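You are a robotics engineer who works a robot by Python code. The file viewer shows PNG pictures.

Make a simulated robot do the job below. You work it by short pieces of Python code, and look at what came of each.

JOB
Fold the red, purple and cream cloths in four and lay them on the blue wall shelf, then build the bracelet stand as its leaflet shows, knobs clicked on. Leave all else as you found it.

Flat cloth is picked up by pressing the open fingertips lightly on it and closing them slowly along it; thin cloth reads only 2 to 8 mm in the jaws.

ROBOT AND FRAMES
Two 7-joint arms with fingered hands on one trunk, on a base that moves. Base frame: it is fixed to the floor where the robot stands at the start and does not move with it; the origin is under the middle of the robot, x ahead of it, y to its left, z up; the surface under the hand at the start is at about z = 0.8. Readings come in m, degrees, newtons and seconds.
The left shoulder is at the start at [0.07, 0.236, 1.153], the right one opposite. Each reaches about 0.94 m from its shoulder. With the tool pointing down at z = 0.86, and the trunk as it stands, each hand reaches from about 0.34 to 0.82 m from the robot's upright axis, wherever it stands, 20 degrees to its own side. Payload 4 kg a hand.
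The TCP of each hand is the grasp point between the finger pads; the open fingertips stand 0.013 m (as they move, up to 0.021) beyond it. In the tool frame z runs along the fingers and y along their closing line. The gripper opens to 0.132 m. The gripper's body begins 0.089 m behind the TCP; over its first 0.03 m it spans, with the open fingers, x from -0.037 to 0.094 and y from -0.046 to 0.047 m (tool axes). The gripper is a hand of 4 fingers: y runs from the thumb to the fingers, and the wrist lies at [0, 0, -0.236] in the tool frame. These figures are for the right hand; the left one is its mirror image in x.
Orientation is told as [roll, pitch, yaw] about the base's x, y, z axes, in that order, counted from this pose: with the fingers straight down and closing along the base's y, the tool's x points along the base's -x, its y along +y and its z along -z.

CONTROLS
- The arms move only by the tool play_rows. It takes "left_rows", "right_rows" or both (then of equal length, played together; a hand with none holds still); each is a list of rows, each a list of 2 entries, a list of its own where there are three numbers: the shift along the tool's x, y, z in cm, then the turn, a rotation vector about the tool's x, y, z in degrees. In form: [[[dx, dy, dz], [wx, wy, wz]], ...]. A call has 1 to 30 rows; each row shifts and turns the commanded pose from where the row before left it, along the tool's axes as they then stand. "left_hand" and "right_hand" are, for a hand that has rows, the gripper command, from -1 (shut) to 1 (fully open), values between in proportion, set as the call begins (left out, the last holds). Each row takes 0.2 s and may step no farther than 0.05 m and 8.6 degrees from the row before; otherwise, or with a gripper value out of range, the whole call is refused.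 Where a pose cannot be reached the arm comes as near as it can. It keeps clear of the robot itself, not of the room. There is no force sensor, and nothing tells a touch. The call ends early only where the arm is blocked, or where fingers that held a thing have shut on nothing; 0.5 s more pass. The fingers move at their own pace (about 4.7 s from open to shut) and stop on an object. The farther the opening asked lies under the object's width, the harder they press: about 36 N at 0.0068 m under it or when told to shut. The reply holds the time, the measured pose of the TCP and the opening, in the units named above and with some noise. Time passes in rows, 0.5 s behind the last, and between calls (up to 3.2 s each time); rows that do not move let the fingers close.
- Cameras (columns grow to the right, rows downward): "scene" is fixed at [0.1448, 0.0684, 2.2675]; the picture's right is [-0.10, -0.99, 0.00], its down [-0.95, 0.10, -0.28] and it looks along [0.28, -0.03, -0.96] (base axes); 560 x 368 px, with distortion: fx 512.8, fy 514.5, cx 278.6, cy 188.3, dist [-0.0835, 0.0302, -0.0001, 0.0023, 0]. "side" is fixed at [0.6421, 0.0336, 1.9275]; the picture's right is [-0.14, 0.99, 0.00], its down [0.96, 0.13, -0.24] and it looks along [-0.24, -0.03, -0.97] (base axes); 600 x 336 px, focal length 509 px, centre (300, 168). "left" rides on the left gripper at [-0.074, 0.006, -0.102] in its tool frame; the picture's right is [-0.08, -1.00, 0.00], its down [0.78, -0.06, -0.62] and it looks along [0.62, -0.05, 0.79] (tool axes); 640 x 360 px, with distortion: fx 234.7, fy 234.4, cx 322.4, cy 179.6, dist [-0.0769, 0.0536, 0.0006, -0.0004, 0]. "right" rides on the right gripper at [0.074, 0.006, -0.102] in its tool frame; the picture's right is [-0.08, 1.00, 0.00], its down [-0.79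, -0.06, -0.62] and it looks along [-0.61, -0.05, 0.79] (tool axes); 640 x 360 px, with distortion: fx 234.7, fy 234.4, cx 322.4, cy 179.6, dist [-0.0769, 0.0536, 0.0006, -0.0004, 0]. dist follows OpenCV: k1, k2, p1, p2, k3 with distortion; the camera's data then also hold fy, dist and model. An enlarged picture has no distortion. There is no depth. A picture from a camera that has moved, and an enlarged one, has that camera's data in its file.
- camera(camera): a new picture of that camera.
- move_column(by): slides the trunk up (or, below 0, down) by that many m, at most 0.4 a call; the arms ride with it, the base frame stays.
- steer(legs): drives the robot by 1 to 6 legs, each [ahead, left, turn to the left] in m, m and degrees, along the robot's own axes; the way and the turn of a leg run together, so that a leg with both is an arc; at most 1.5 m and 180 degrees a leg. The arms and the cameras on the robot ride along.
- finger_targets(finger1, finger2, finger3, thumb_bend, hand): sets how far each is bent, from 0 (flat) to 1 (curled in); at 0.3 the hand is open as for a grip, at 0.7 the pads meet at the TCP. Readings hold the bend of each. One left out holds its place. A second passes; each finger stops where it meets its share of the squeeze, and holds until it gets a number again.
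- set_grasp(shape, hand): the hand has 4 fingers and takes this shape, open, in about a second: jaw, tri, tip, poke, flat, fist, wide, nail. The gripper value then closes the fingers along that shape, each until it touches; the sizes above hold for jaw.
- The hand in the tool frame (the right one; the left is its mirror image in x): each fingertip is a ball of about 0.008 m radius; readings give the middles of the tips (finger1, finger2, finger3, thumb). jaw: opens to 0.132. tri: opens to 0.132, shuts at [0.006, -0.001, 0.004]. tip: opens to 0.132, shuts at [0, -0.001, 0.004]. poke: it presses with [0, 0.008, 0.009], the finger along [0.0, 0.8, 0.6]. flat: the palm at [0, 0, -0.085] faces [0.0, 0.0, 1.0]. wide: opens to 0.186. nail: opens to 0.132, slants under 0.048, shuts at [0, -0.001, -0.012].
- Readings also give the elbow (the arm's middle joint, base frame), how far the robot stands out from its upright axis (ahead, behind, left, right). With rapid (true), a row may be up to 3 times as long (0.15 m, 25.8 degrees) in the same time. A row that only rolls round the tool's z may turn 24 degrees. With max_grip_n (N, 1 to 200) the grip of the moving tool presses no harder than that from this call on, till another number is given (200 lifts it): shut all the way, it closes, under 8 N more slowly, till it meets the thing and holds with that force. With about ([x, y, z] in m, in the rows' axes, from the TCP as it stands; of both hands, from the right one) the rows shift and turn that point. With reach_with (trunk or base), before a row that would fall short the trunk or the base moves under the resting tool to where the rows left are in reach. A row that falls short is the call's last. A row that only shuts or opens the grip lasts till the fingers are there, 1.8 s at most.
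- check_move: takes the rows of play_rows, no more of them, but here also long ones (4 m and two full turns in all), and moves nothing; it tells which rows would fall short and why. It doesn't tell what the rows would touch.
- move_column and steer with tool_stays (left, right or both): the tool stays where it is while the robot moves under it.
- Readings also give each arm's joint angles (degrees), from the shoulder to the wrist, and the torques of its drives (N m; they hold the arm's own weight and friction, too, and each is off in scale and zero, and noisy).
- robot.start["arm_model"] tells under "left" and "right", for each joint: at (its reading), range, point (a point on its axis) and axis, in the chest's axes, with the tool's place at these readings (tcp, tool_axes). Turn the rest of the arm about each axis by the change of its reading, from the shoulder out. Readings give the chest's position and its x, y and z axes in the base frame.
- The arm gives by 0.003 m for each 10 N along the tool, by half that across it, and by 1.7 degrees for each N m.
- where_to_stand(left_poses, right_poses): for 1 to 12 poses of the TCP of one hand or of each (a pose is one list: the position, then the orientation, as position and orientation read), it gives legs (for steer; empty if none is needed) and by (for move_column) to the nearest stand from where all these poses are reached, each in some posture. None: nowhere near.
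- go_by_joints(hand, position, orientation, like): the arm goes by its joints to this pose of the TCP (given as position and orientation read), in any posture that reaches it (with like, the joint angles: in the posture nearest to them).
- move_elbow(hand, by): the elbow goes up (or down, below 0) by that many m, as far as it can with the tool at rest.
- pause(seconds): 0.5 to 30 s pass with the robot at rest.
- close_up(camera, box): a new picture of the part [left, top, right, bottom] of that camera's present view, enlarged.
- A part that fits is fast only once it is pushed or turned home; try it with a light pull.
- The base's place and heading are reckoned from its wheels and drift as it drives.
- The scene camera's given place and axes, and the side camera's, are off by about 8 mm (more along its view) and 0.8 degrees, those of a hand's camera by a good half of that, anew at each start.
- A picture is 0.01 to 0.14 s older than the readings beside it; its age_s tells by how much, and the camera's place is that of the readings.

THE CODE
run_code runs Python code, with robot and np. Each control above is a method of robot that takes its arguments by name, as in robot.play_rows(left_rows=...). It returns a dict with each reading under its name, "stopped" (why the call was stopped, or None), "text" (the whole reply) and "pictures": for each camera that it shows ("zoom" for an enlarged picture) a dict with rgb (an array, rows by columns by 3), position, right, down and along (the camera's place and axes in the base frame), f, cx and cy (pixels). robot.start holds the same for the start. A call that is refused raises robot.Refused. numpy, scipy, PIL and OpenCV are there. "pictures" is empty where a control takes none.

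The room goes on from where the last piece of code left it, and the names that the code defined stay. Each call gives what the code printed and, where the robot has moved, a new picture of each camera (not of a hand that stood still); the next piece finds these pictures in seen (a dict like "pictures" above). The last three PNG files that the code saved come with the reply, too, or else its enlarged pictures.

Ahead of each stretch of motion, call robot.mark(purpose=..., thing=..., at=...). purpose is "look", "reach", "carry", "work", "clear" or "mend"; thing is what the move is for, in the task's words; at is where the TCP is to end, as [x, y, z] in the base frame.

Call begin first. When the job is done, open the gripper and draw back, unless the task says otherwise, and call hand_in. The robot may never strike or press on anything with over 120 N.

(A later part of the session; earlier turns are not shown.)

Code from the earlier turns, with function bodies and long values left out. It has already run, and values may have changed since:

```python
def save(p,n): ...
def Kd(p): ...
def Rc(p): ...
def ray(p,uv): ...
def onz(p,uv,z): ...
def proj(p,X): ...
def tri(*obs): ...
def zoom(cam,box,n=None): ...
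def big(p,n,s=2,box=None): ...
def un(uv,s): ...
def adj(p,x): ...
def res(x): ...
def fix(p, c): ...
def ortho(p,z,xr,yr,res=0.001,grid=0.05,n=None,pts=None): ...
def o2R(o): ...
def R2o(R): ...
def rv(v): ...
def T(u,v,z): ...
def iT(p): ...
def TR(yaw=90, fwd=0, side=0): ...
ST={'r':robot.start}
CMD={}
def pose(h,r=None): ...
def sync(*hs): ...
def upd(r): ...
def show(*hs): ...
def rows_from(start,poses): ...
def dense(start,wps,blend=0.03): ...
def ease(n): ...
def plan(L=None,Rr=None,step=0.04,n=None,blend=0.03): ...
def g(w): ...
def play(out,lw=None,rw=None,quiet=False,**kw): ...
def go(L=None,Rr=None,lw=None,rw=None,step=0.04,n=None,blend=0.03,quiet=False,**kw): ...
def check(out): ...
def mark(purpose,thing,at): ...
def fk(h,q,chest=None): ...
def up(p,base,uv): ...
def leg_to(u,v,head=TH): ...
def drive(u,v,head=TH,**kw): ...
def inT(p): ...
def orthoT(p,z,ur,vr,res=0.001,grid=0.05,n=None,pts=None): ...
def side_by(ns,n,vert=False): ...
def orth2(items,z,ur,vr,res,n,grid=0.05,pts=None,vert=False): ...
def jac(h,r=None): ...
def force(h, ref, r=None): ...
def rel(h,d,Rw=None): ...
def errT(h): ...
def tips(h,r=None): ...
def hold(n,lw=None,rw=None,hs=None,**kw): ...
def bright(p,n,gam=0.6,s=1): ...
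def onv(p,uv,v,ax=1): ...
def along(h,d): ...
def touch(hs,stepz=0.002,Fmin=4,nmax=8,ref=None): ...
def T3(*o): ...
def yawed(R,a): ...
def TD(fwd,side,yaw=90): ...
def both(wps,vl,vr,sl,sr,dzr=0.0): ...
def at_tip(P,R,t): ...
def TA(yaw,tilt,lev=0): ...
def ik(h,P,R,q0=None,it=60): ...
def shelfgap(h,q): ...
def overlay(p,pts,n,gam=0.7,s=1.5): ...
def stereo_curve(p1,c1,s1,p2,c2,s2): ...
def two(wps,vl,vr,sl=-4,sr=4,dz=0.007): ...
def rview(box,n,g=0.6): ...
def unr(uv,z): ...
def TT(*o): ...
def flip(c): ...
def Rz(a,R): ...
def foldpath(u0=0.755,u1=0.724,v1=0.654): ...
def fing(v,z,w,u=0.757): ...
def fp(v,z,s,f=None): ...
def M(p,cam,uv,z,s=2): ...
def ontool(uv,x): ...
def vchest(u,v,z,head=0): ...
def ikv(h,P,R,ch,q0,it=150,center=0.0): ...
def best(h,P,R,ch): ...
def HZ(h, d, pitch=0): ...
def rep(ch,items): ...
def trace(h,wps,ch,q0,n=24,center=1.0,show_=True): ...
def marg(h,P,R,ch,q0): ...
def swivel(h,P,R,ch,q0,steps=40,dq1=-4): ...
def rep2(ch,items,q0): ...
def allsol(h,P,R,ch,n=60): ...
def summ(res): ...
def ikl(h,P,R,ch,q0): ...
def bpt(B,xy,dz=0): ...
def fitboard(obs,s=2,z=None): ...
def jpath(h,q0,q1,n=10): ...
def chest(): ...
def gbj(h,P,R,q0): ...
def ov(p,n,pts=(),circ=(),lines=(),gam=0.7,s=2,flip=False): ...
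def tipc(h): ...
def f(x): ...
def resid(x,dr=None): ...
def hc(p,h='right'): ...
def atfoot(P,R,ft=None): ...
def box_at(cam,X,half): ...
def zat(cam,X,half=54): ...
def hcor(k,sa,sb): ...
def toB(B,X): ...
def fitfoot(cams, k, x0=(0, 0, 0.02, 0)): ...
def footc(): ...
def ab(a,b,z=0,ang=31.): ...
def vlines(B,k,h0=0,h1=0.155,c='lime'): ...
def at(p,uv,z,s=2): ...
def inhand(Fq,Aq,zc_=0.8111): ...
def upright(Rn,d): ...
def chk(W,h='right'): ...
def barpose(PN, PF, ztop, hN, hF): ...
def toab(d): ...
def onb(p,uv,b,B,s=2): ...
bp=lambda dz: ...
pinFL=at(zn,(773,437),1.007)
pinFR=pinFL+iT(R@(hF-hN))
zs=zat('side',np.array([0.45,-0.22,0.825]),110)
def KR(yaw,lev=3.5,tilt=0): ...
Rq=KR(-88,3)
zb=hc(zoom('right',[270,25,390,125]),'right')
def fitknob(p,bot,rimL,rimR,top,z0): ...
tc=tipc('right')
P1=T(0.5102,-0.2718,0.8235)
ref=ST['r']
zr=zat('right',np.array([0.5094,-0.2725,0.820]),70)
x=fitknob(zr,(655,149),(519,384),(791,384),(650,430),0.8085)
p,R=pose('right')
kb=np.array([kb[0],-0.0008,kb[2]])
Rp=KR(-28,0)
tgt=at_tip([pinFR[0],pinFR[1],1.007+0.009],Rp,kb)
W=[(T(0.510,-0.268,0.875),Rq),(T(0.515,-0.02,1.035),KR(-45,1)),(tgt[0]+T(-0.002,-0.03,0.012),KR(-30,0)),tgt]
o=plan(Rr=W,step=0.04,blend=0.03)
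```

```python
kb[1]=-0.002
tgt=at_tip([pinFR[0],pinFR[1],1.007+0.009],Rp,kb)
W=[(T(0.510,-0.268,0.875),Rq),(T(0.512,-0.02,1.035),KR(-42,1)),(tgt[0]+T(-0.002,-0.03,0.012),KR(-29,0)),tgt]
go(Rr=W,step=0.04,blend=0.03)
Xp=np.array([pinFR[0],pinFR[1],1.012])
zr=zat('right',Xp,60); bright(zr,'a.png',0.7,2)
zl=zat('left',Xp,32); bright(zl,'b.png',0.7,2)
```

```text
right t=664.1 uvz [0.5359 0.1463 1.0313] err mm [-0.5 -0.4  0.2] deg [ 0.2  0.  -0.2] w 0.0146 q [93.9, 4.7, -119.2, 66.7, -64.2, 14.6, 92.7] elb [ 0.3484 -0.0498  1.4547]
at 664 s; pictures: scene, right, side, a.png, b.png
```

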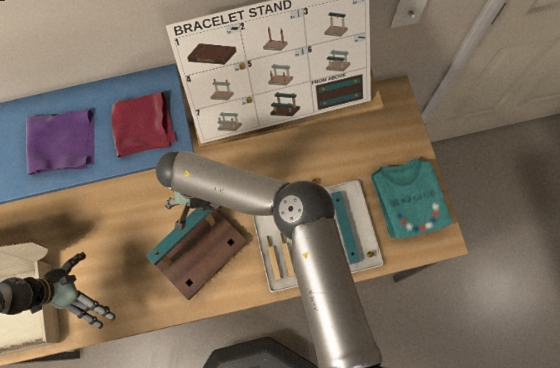

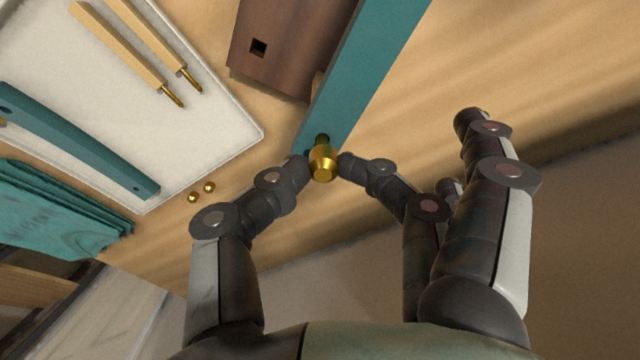

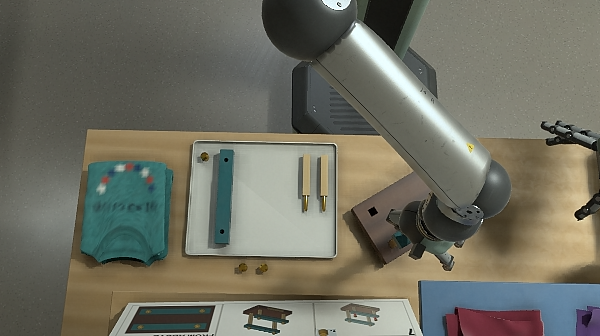

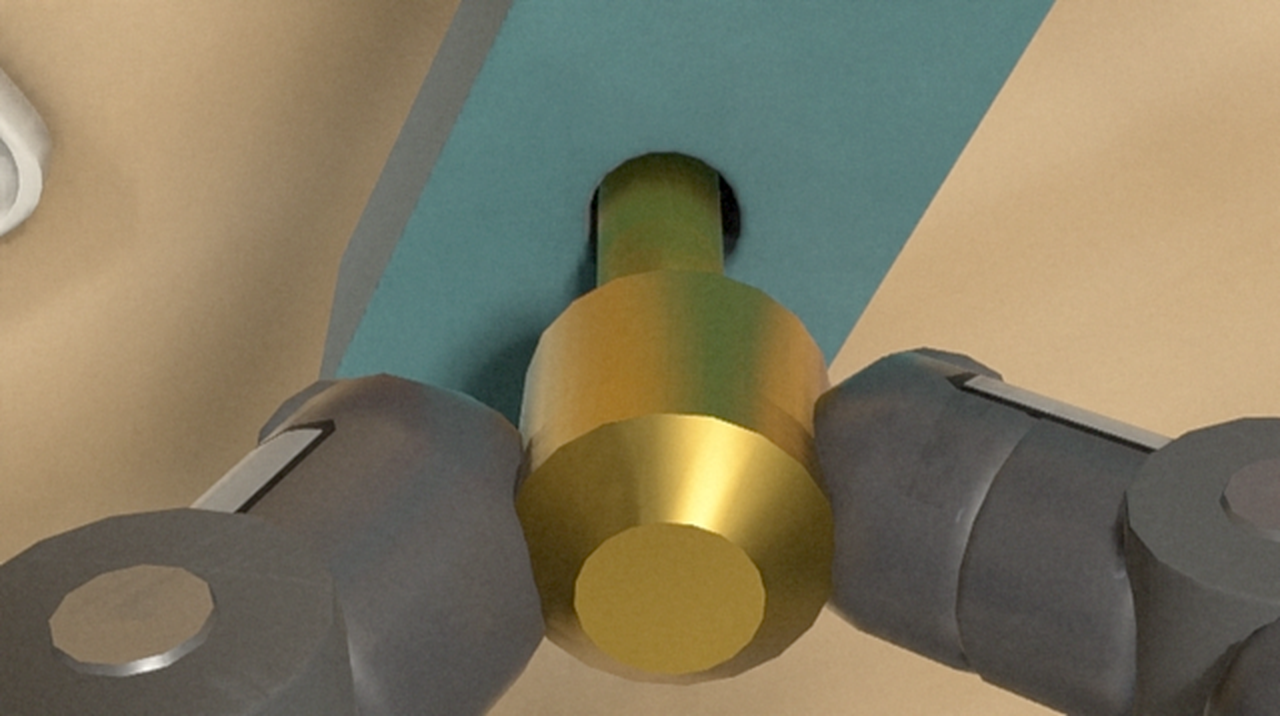

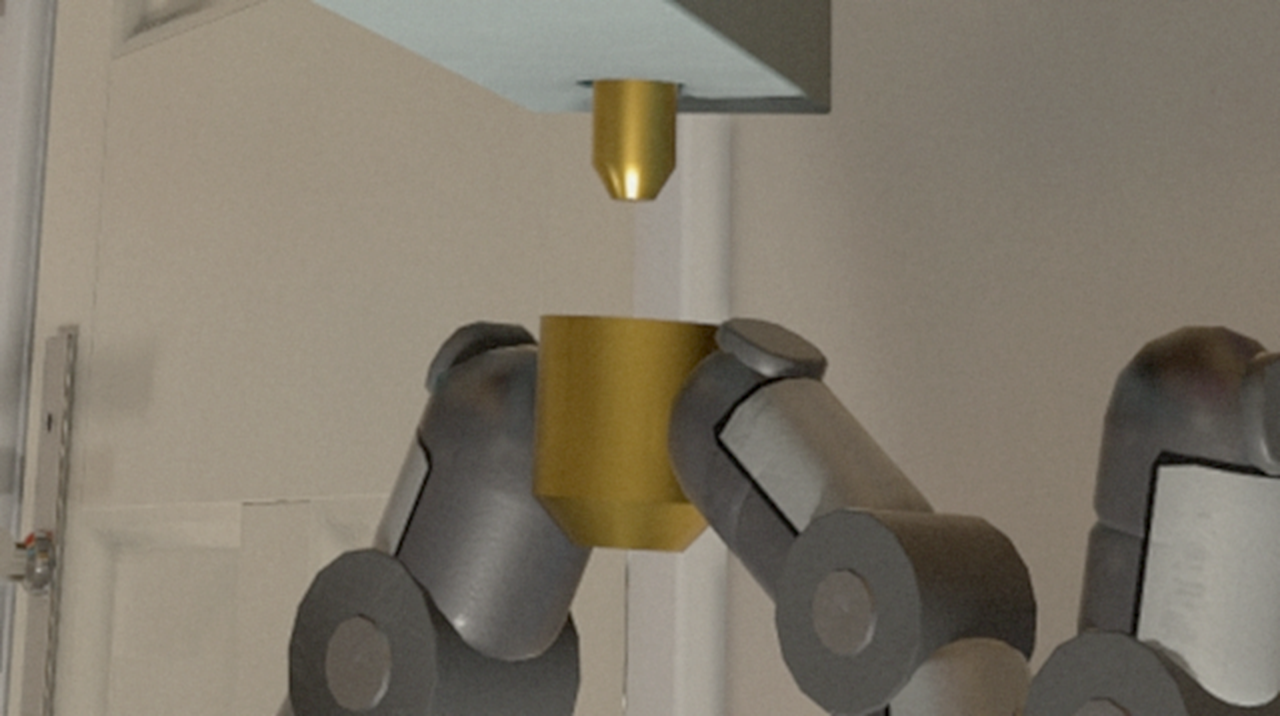

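```python
p,R=pose('right')
def kfit(p_,rimL,rimR,top,r=0.0092):
    # upper rim centre from its width
    zs_=np.linspace(0.80,1.08,2801); c=((rimL[0]+rimR[0])/2,(rimL[1]+rimR[1])/2)
    w=[np.linalg.norm(at(p_,rimL,z)-at(p_,rimR,z)) for z in zs_[::10]]
    z=np.interp(-2*r,-np.array(w),zs_[::10]); return at(p_,c,z)
for zb_ in(0.9925,0.9955):
    zk=zb_+0.0231
    cam=iT(zr['position']);
    a=at(zr,(663,152),zb_); d=(cam-a)*[1,1,0]; d/=np.linalg.norm(d); pin=a-d*0.0041
    k=at(zr,(674,270),zk)-d*0.0092
    print(zb_,pin.round(4),k.round(4),((k-pin)*1000).round(1),'bar w',np.linalg.norm(np.cross(at(zr,(1055,0),zb_)-at(zr,(513,0),zb_),(lambda e:e/np.linalg.norm(e))(at(zr,(337,375),zb_)-at(zr,(513,0),zb_)))).round(4))
print(tips('right'))
```

```text
0.9925 [0.5341 0.1447 0.9925] [0.5352 0.1447 1.0156] [ 1.1  0.  23.1] bar w 0.0307
0.9955 [0.5329 0.1455 0.9955] [0.5338 0.1456 1.0186] [ 1.   0.1 23.1] bar w 0.0301
[[0.5527 0.2256 1.0289]
 [0.5423 0.1566 1.0277]
 [0.5922 0.2029 1.027 ]
 [0.5279 0.1314 1.0282]]
at 664 s; pictures: none, as the robot has not moved
```

```python
Pk=iT(CMD['right'][0])+np.array([-0.0005,-0.0004,0]); 
mark('work','first knob',T(Pk[0],Pk[1],1.008))
def kz(z,n=1): return go(Rr=[(T(Pk[0],Pk[1],z),CMD['right'][1])],n=n,quiet=True)
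def rep(): print('cmd %.4f'%iT(CMD['right'][0])[2],'meas',iT(pose('right')[0]).round(4),'F',force('right',ref).round(1),'w',ST['r']['right_gripper_width'])
ref=ST['r']
kz(1.014,3); rep()
if force('right',ref)[2]<6: kz(1.0085,2); rep()
zl=zat('left',Xp+[0,0,-0.005],32); bright(zl,'b.png',0.7,2)
zr=zat('right',Xp+[0,0,-0.008],60); bright(zr,'a.png',0.7,2)
```

```text
cmd 1.0140 meas [0.5347 0.1455 1.0145] F [ 0.2 -0.1  0.7] w 0.0146
cmd 1.0085 meas [0.5353 0.1451 1.0115] F [-0.1 -0.   5.8] w 0.0146
at 666 s; pictures: scene, right, side, b.png, a.png
```

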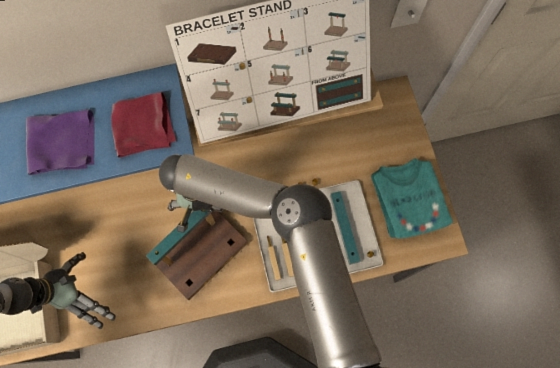

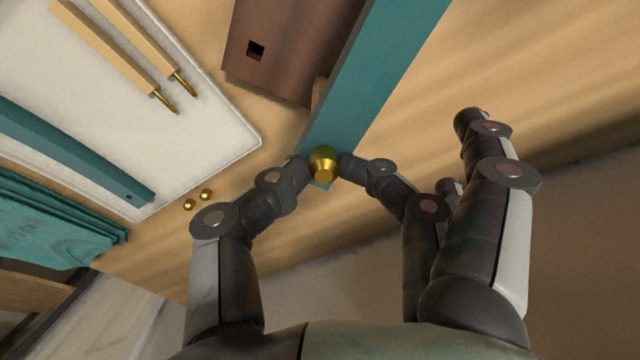

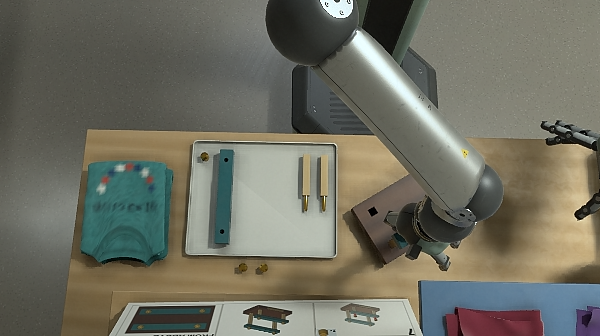

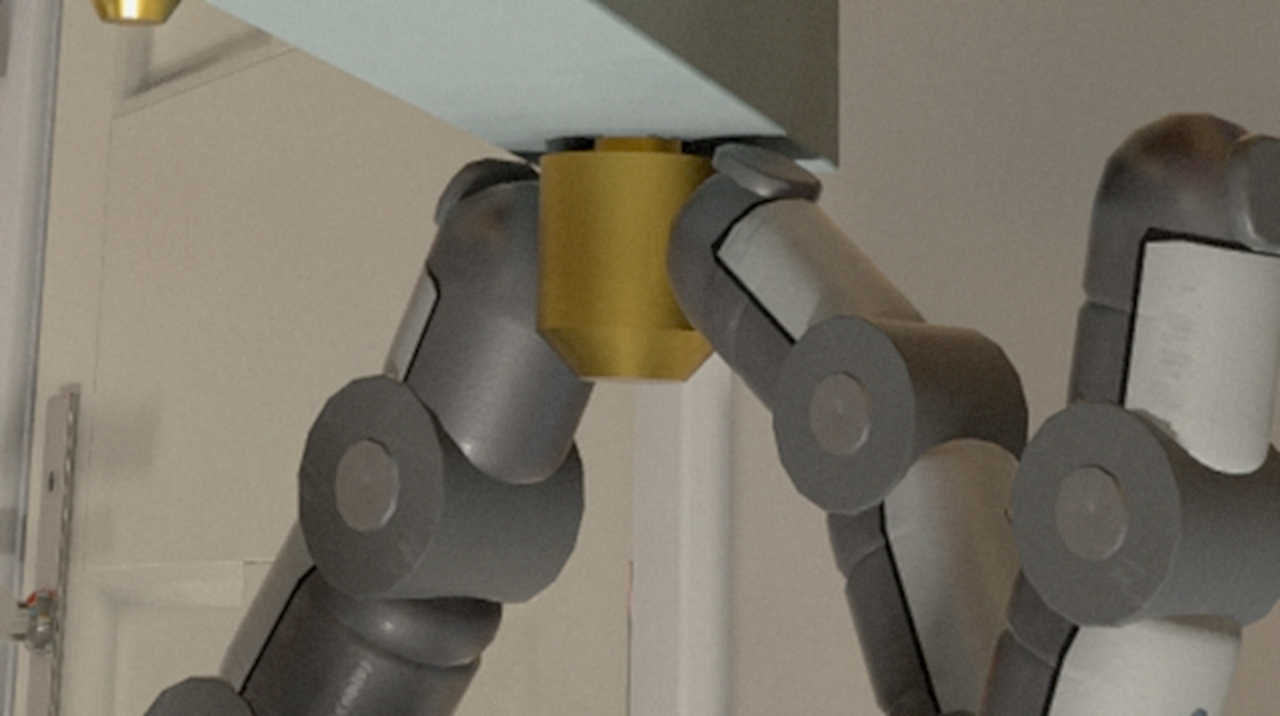

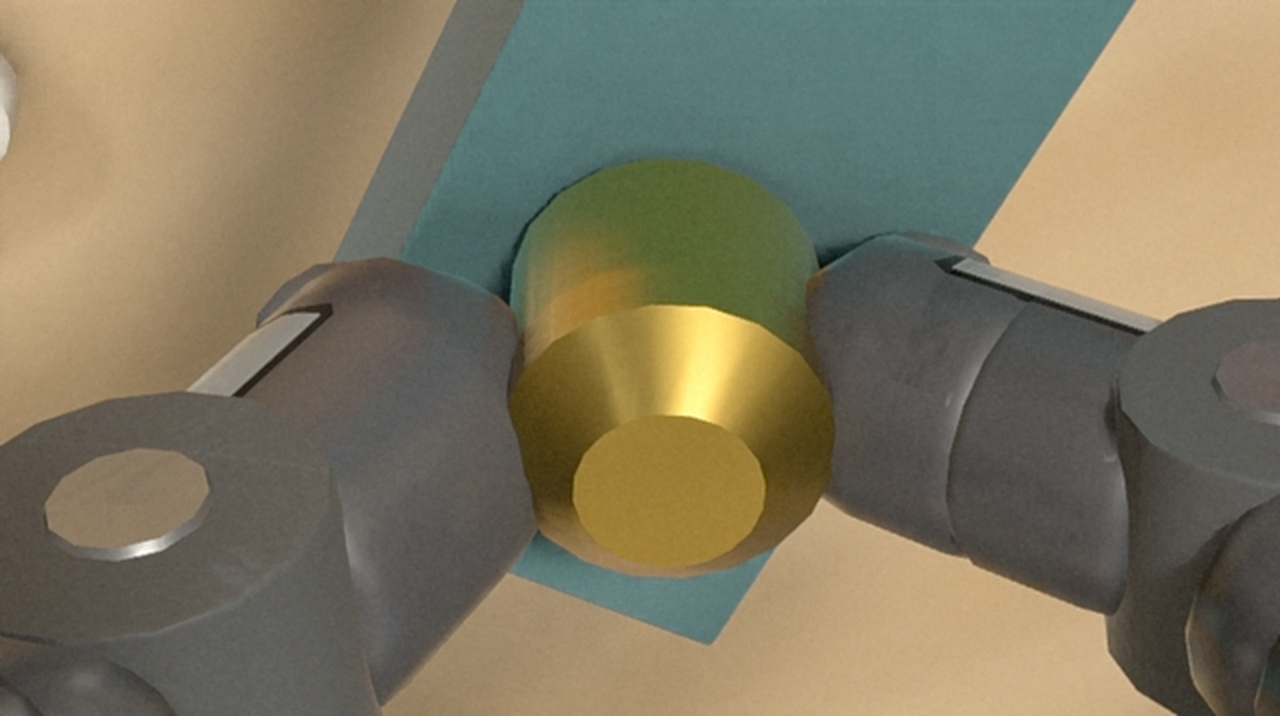

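```python
Xq=Xp+[0,0,-0.012]
kz(1.004); rep()
z_a=zat('left',Xq,20)
kz(0.9995); rep()
z_b=zat('left',Xq,20)
bright(z_a,'a.png',0.7,2); bright(z_b,'b.png',0.7,2)
```

```text
cmd 1.0040 meas [0.5359 0.1458 1.01  ] F [ 0.1  0.9 10.9] w 0.0154
cmd 0.9995 meas [0.5368 0.1461 1.0098] F [-0.6 -0.2 22.4] w 0.0157
at 667 s; pictures: scene, side, a.png, b.png
```

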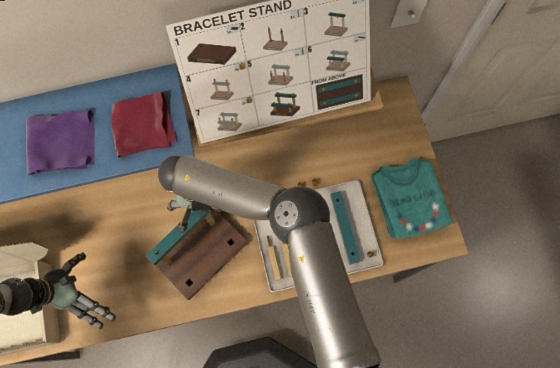

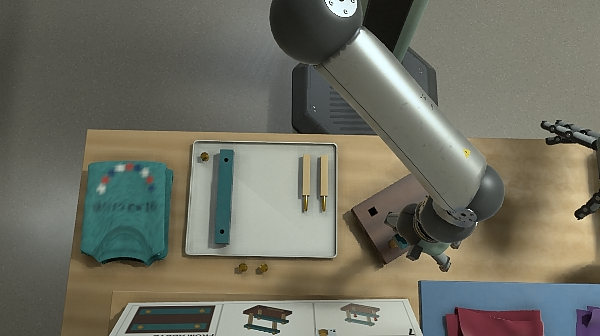

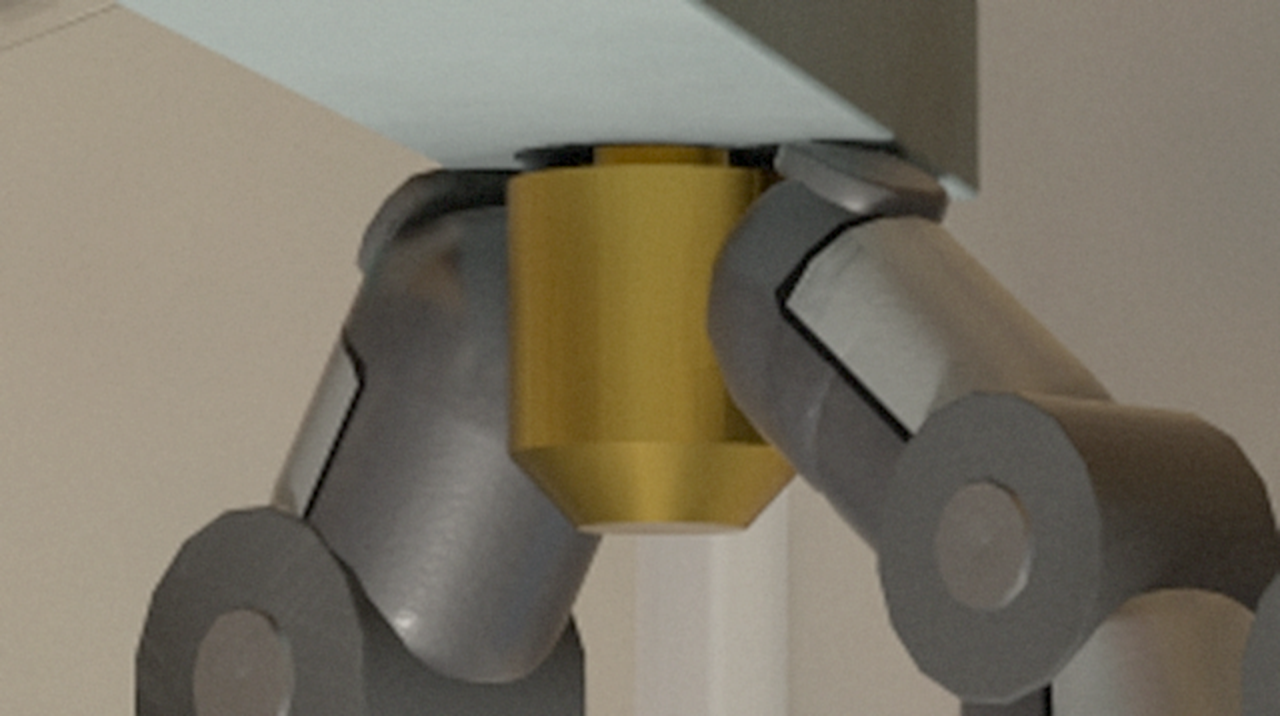

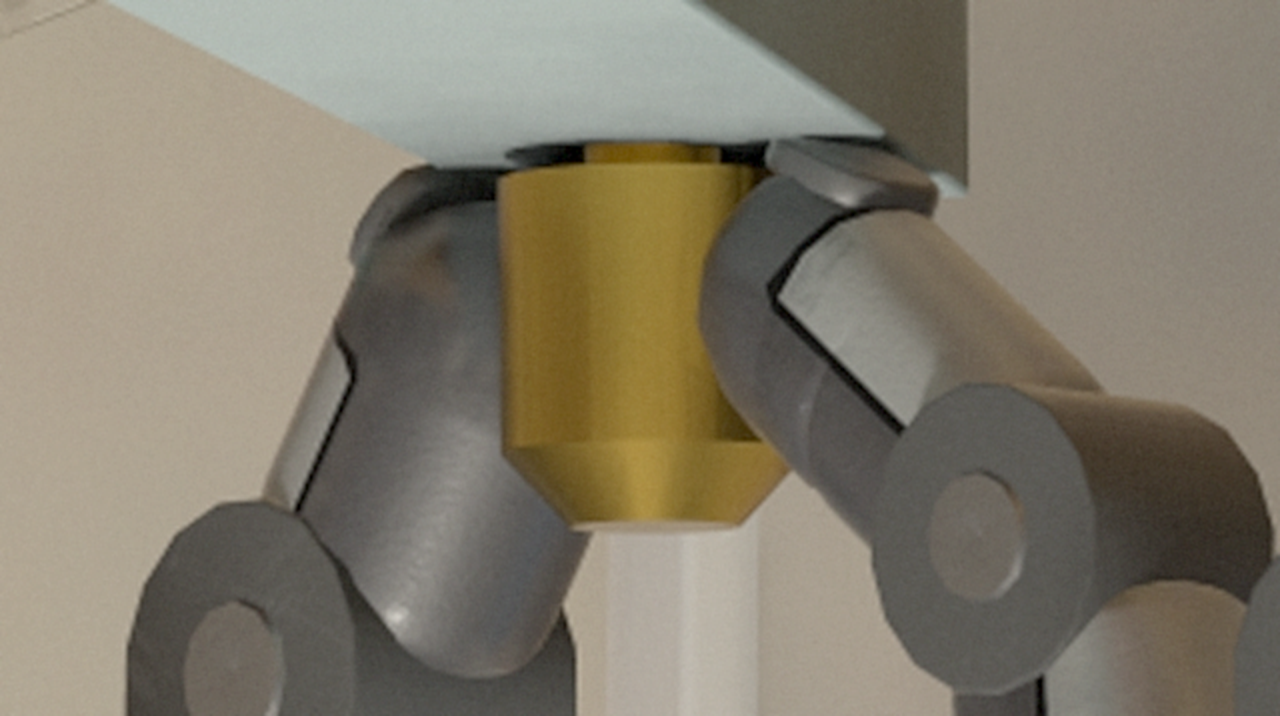

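```python
kz(1.0108,2); rep()
hold(1,rw=0.023,quiet=True)
kz(1.0172,1); hold(2,rw=0,quiet=True); rep()
z_a=zat('left',Xq,20); bright(z_a,'a.png',0.7,2)
kz(1.0075,2); rep()
z_b=zat('left',Xq,20); bright(z_b,'b.png',0.7,2)
```

```text
cmd 1.0108 meas [0.5349 0.145  1.0111] F [0.  0.5 1.7] w 0.0154
cmd 1.0172 meas [0.5352 0.1453 1.0175] F [0.2 0.2 0.2] w 0.0146
cmd 1.0075 meas [0.5353 0.1459 1.0144] F [-0.3  0.5 14.4] w 0.0151
at 673 s; pictures: scene, right, side, a.png, b.png
```

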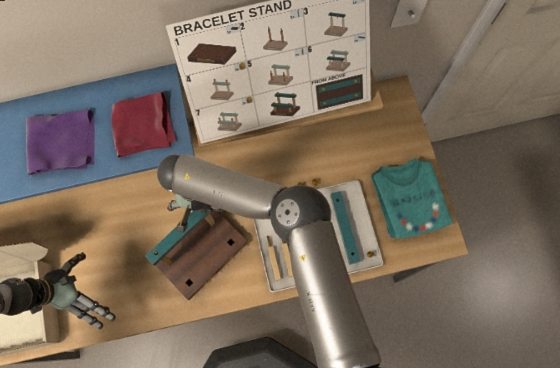

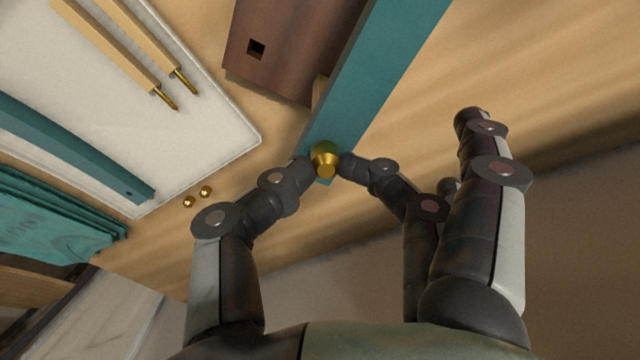

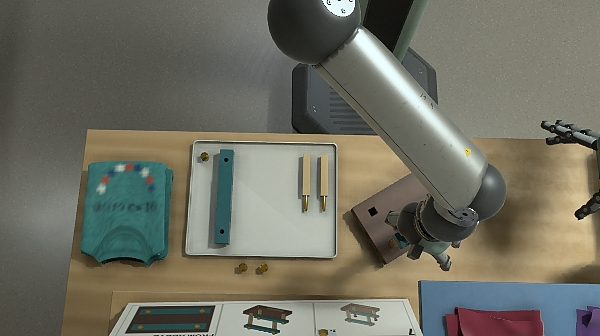

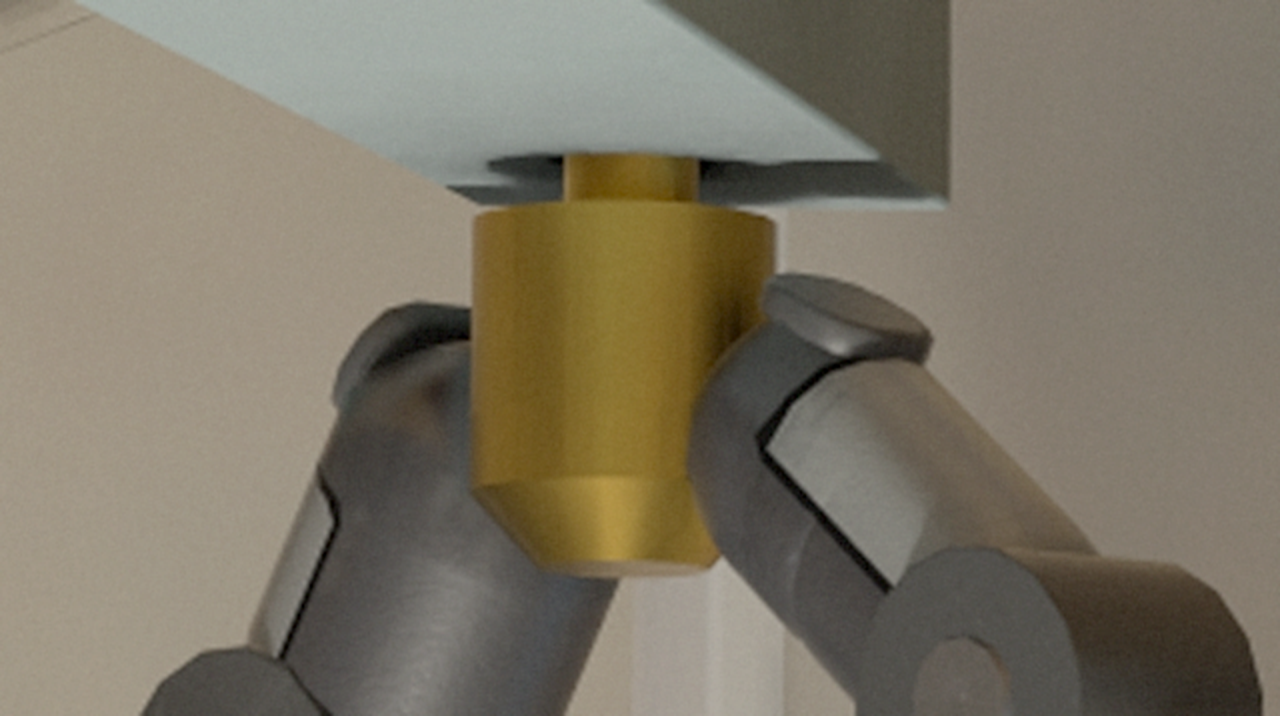

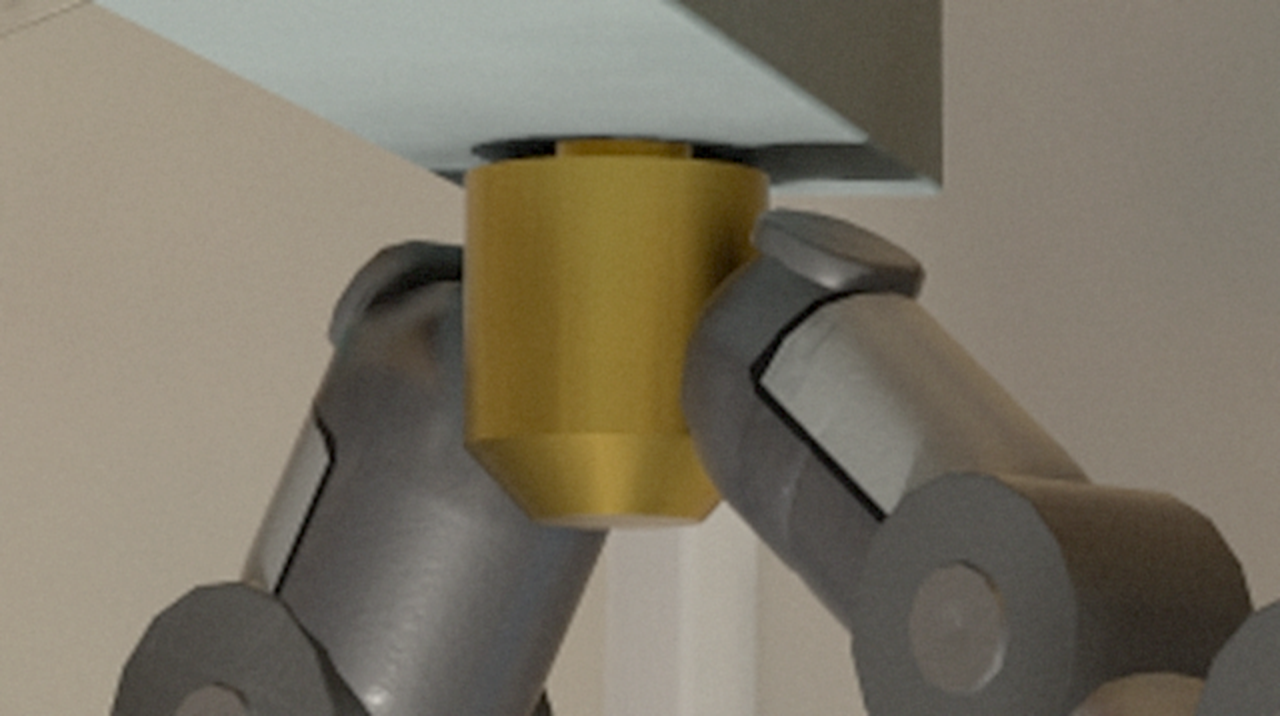

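```python
kz(1.0010,1); rep()
z_a=zat('left',Xq,20); bright(z_a,'a.png',0.7,2)
```

```text
cmd 1.0010 meas [0.536  0.1461 1.0123] F [-0.4 -0.2 22.6] w 0.0157
at 673 s; pictures: scene, side, a.png
```

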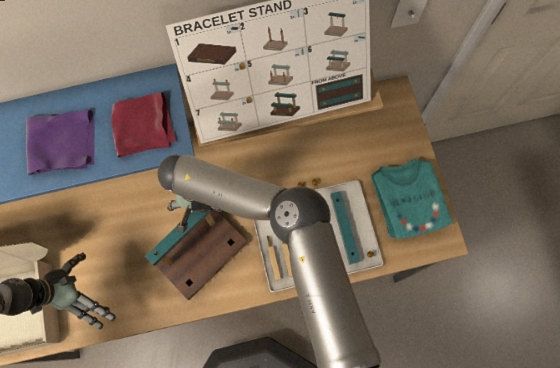

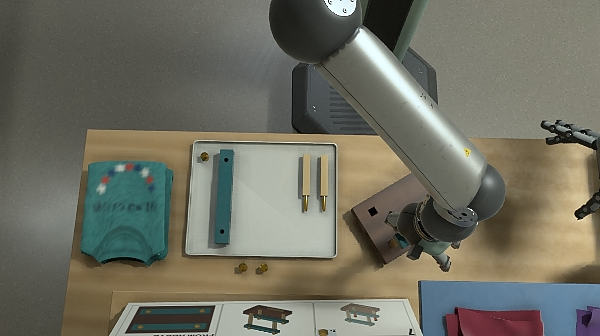

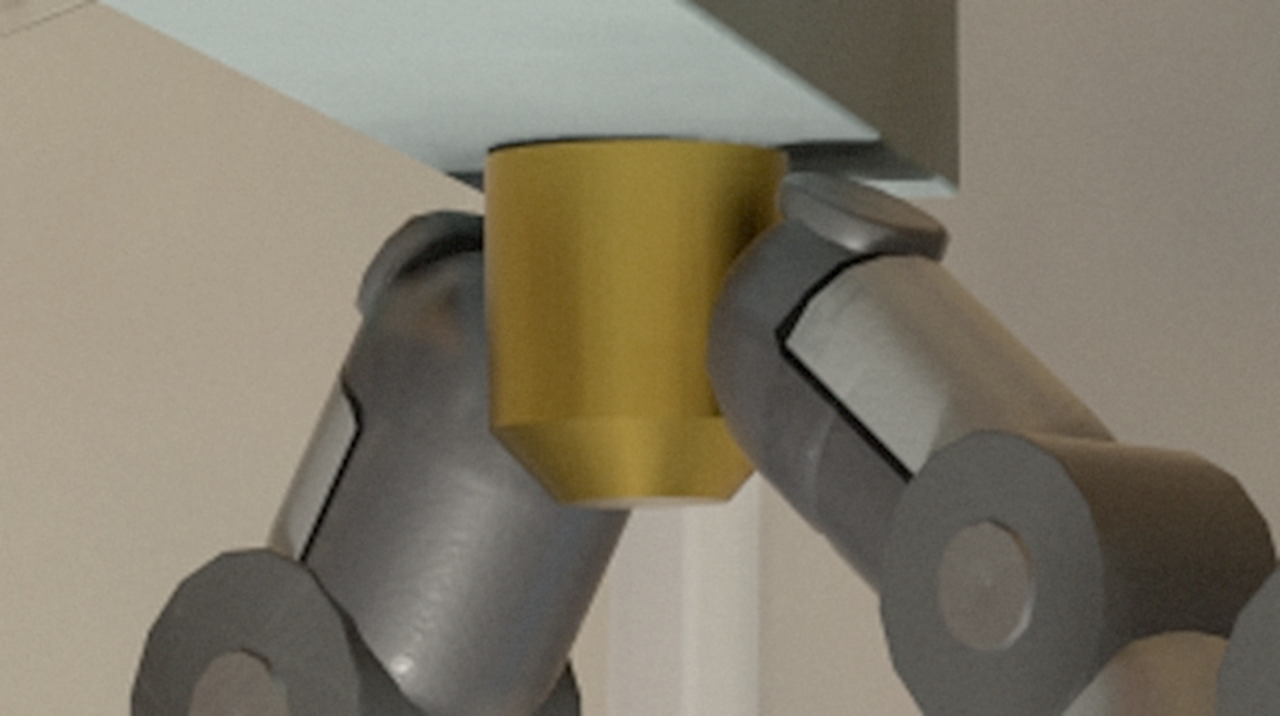

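```python
kz(1.0170,2); rep()
z_a=zat('left',Xq,20); bright(z_a,'a.png',0.7,2)
```

```text
cmd 1.0170 meas [0.5356 0.1457 1.0164] F [ 0.6  1.  -1.9] w 0.0151
at 674 s; pictures: scene, right, side, a.png
```

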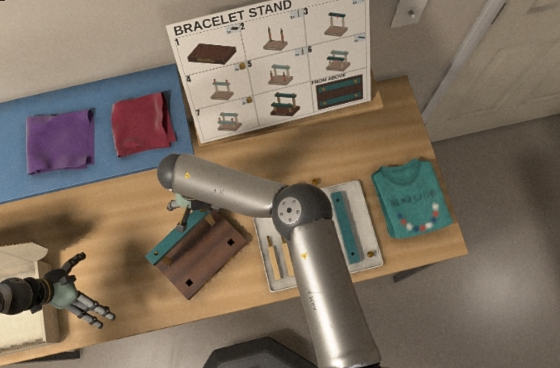

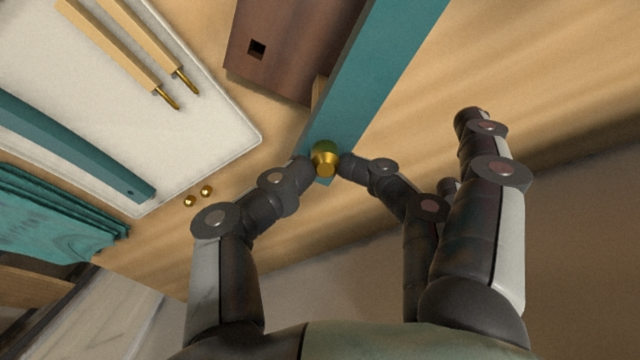

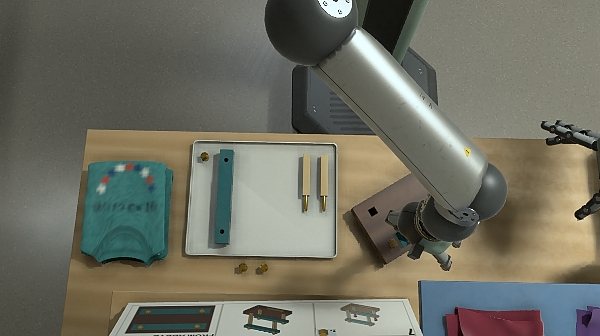

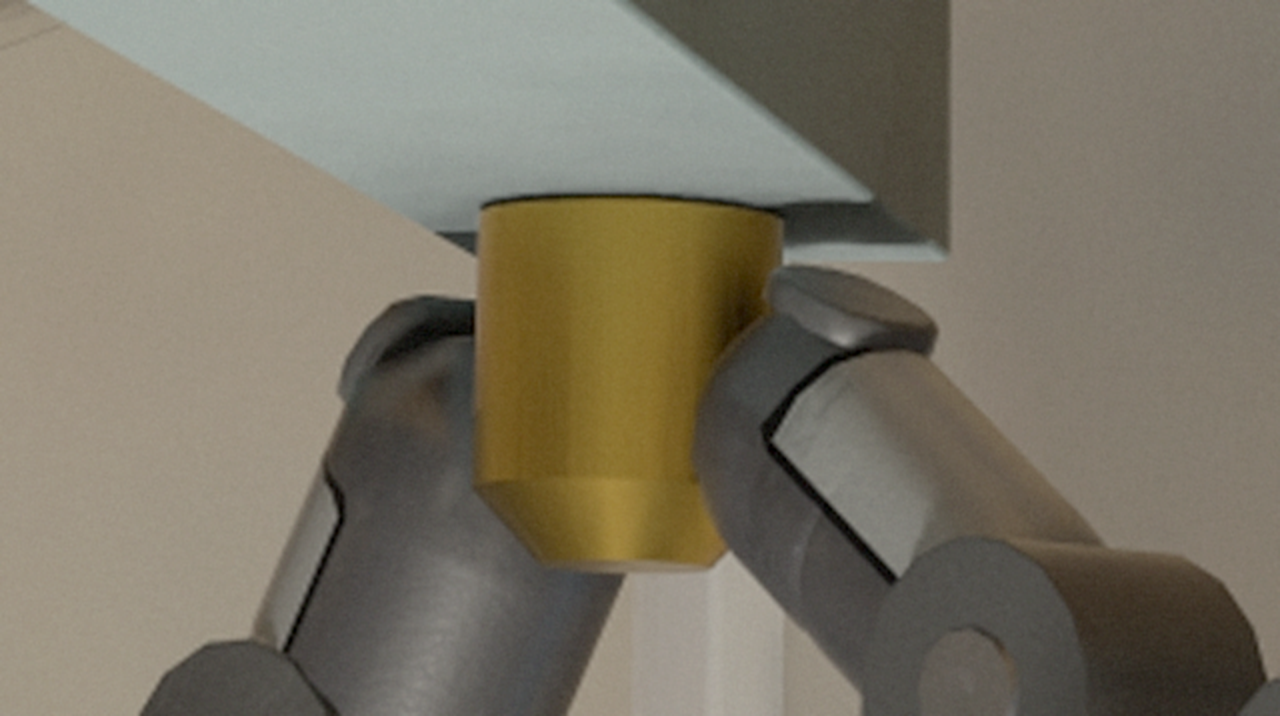

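```python
kz(1.0122,1); rep()
K2=np.array([0.339,-0.274]);Rq=KR(-96,2)
mark('clear','first knob',CMD['right'][0]+[0,0,0.03])
hold(2,rw=0.030,quiet=True)
z_a=zat('left',Xq,20); bright(z_a,'b.png',0.7,2)
W=[(CMD['right'][0]+[0,0,0.030],CMD['right'][1]),(T(0.46,-0.03,1.02),KR(-55,1)),(T(K2[0]+0.004,K2[1]+0.01,0.90),Rq),(T(K2[0],K2[1],0.850),Rq)]
o=plan(Rr=W,step=0.04,blend=0.02); print(len(o['right'])); c=check(o); print(tips('left'))
```

```text
cmd 1.0122 meas [0.536  0.1453 1.0139] F [0.6 0.3 3.9] w 0.0151
16
every row is in reach
right fingertips at the last pose, as now bent (base frame): [[0.47, -0.207, 0.865], [0.392, -0.231, 0.847], [0.47, -0.253, 0.865], [0.344, -0.232, 0.847]]
[[0.3118 0.4548 0.9791]
 [0.3456 0.4348 0.9738]
 [0.3213 0.4151 0.9997]
 [0.4899 0.4748 0.9767]]
at 676 s; pictures: scene, right, side, b.png
```

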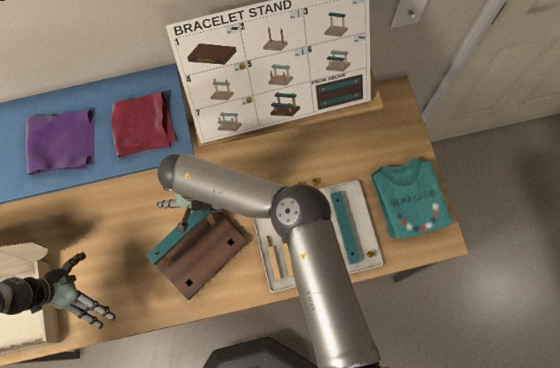

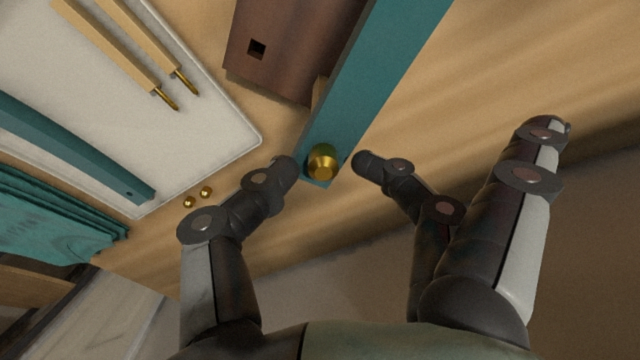

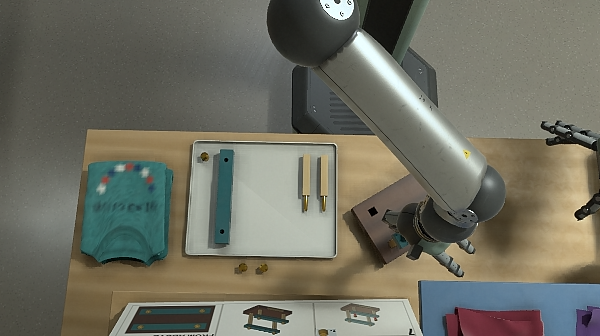

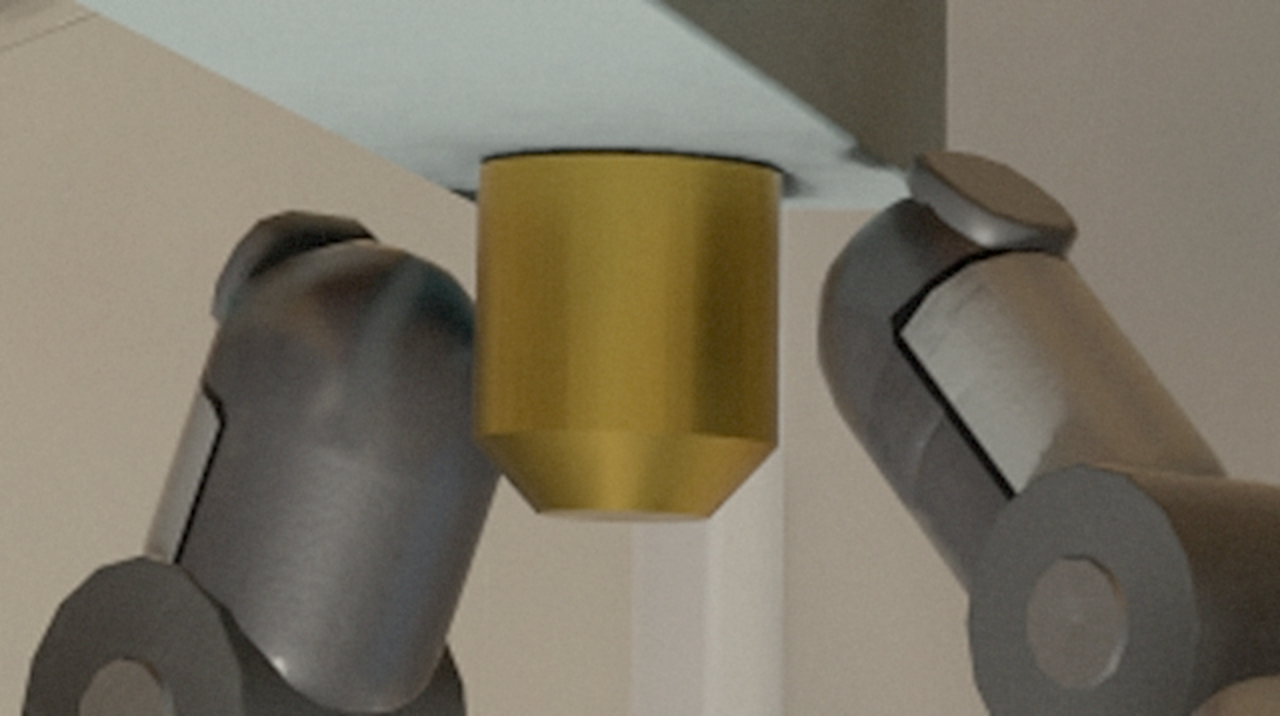

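```python
mark('reach','second knob',W[-1][0])
play(o)
zr=zat('right',np.array([K2[0],K2[1],0.822]),70); bright(zr,'a.png',0.7,2)
print(tips('right'))
```

```text
right t=680.7 uvz [ 0.3382 -0.2747  0.8512] err mm [-0.8 -0.7  1.2] deg [-0.2 -0.  -0.1] w 0.0302 q [73.4, 65.2, -123.4, 90.3, -39.7, -8.4, 119.9] elb [ 0.1571 -0.3538  1.379 ]
[[ 0.4406 -0.262   0.8649]
 [ 0.3618 -0.2764  0.8471]
 [ 0.4368 -0.3075  0.8669]
 [ 0.3135 -0.2716  0.847 ]]
at 681 s; pictures: scene, right, side, a.png
```

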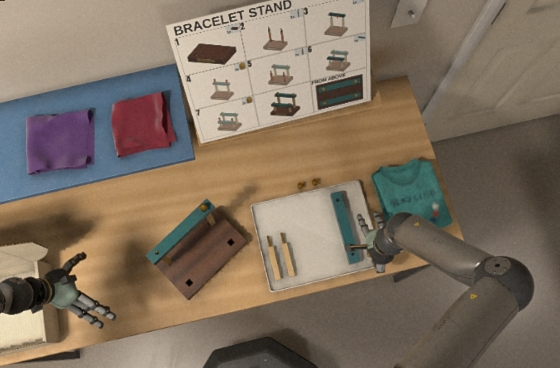

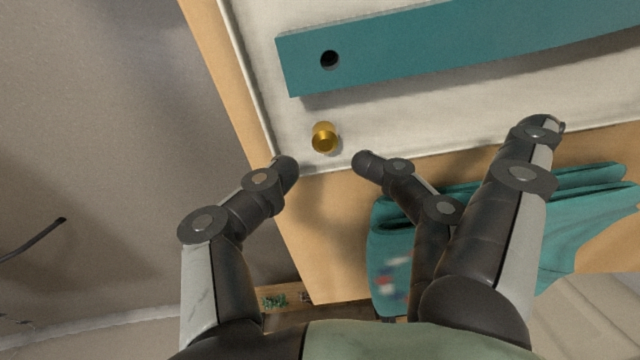

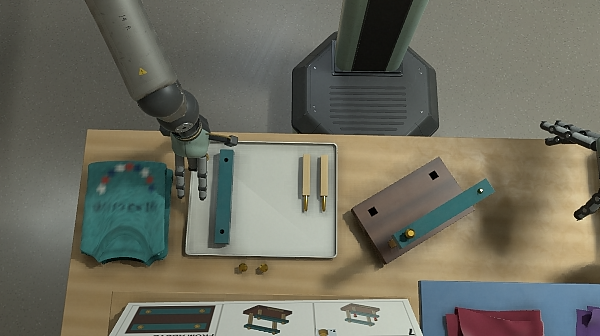

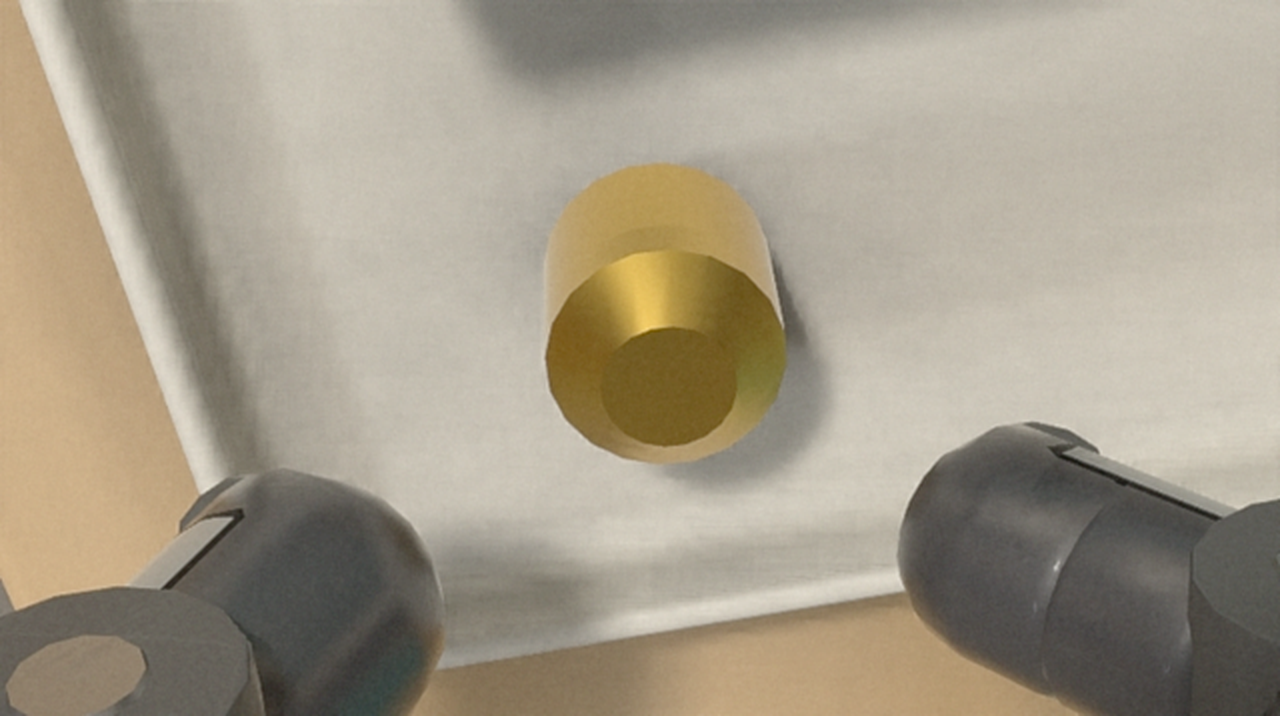

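```python
for z0 in(0.806,0.809,0.812): fitknob(zr,(660,163),(545,360),(787,353),(668,386),z0)
```

```text
0.806 [ 0.3389 -0.2734  0.0091  0.0143  0.0187] [ 0.  -0.1 -0.1  0.   0.1 -0. ]
0.809 [ 0.3391 -0.2719  0.0089  0.014   0.0184] [ 0.  -0.1 -0.1  0.   0.1 -0. ]
0.812 [ 0.3392 -0.2704  0.0088  0.0138  0.018 ] [ 0.  -0.1 -0.1  0.   0.1 -0. ]
at 681 s; pictures: none, as the robot has not moved
```

```python
P1=T(0.3410,-0.2719,0.8268)
mark('reach','second knob',P1); ref=ST['r']
go(Rr=[(P1,Rq)],n=3); print(force('right',ref).round(1))
hold(2,rw=0)
zr=zat('right',np.array([0.339,-0.2724,0.820]),70); bright(zr,'a.png',0.7,2)
print(tips('right'))
zl=zat('left',np.array([pinFL[0],pinFL[1],1.005]),60); bright(zl,'b.png',0.7,2)
```

```text
right t=681.8 uvz [ 0.3404 -0.2722  0.8273] err mm [-0.6 -0.3  0.5] deg [-0.2 -0.  -0.1] w 0.0302 q [69.9, 62.2, -123.0, 86.4, -36.9, -7.7, 119.9] elb [ 0.1674 -0.344   1.364 ]
[-0.5  0.4  0.8]
right t=683.5 uvz [ 0.3415 -0.2712  0.8314] err mm [0.5 0.7 4.6] deg [-0.2 -0.3 -0.1] w 0.013 q [70.3, 62.5, -122.9, 86.8, -37.2, -7.8, 119.9] elb [ 0.1672 -0.3449  1.366 ]
[[ 0.4303 -0.2575  0.8354]
 [ 0.3497 -0.2723  0.8288]
 [ 0.4263 -0.3033  0.8375]
 [ 0.332  -0.2696  0.8317]]
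at 683 s; pictures: scene, right, side, a.png, b.png
```

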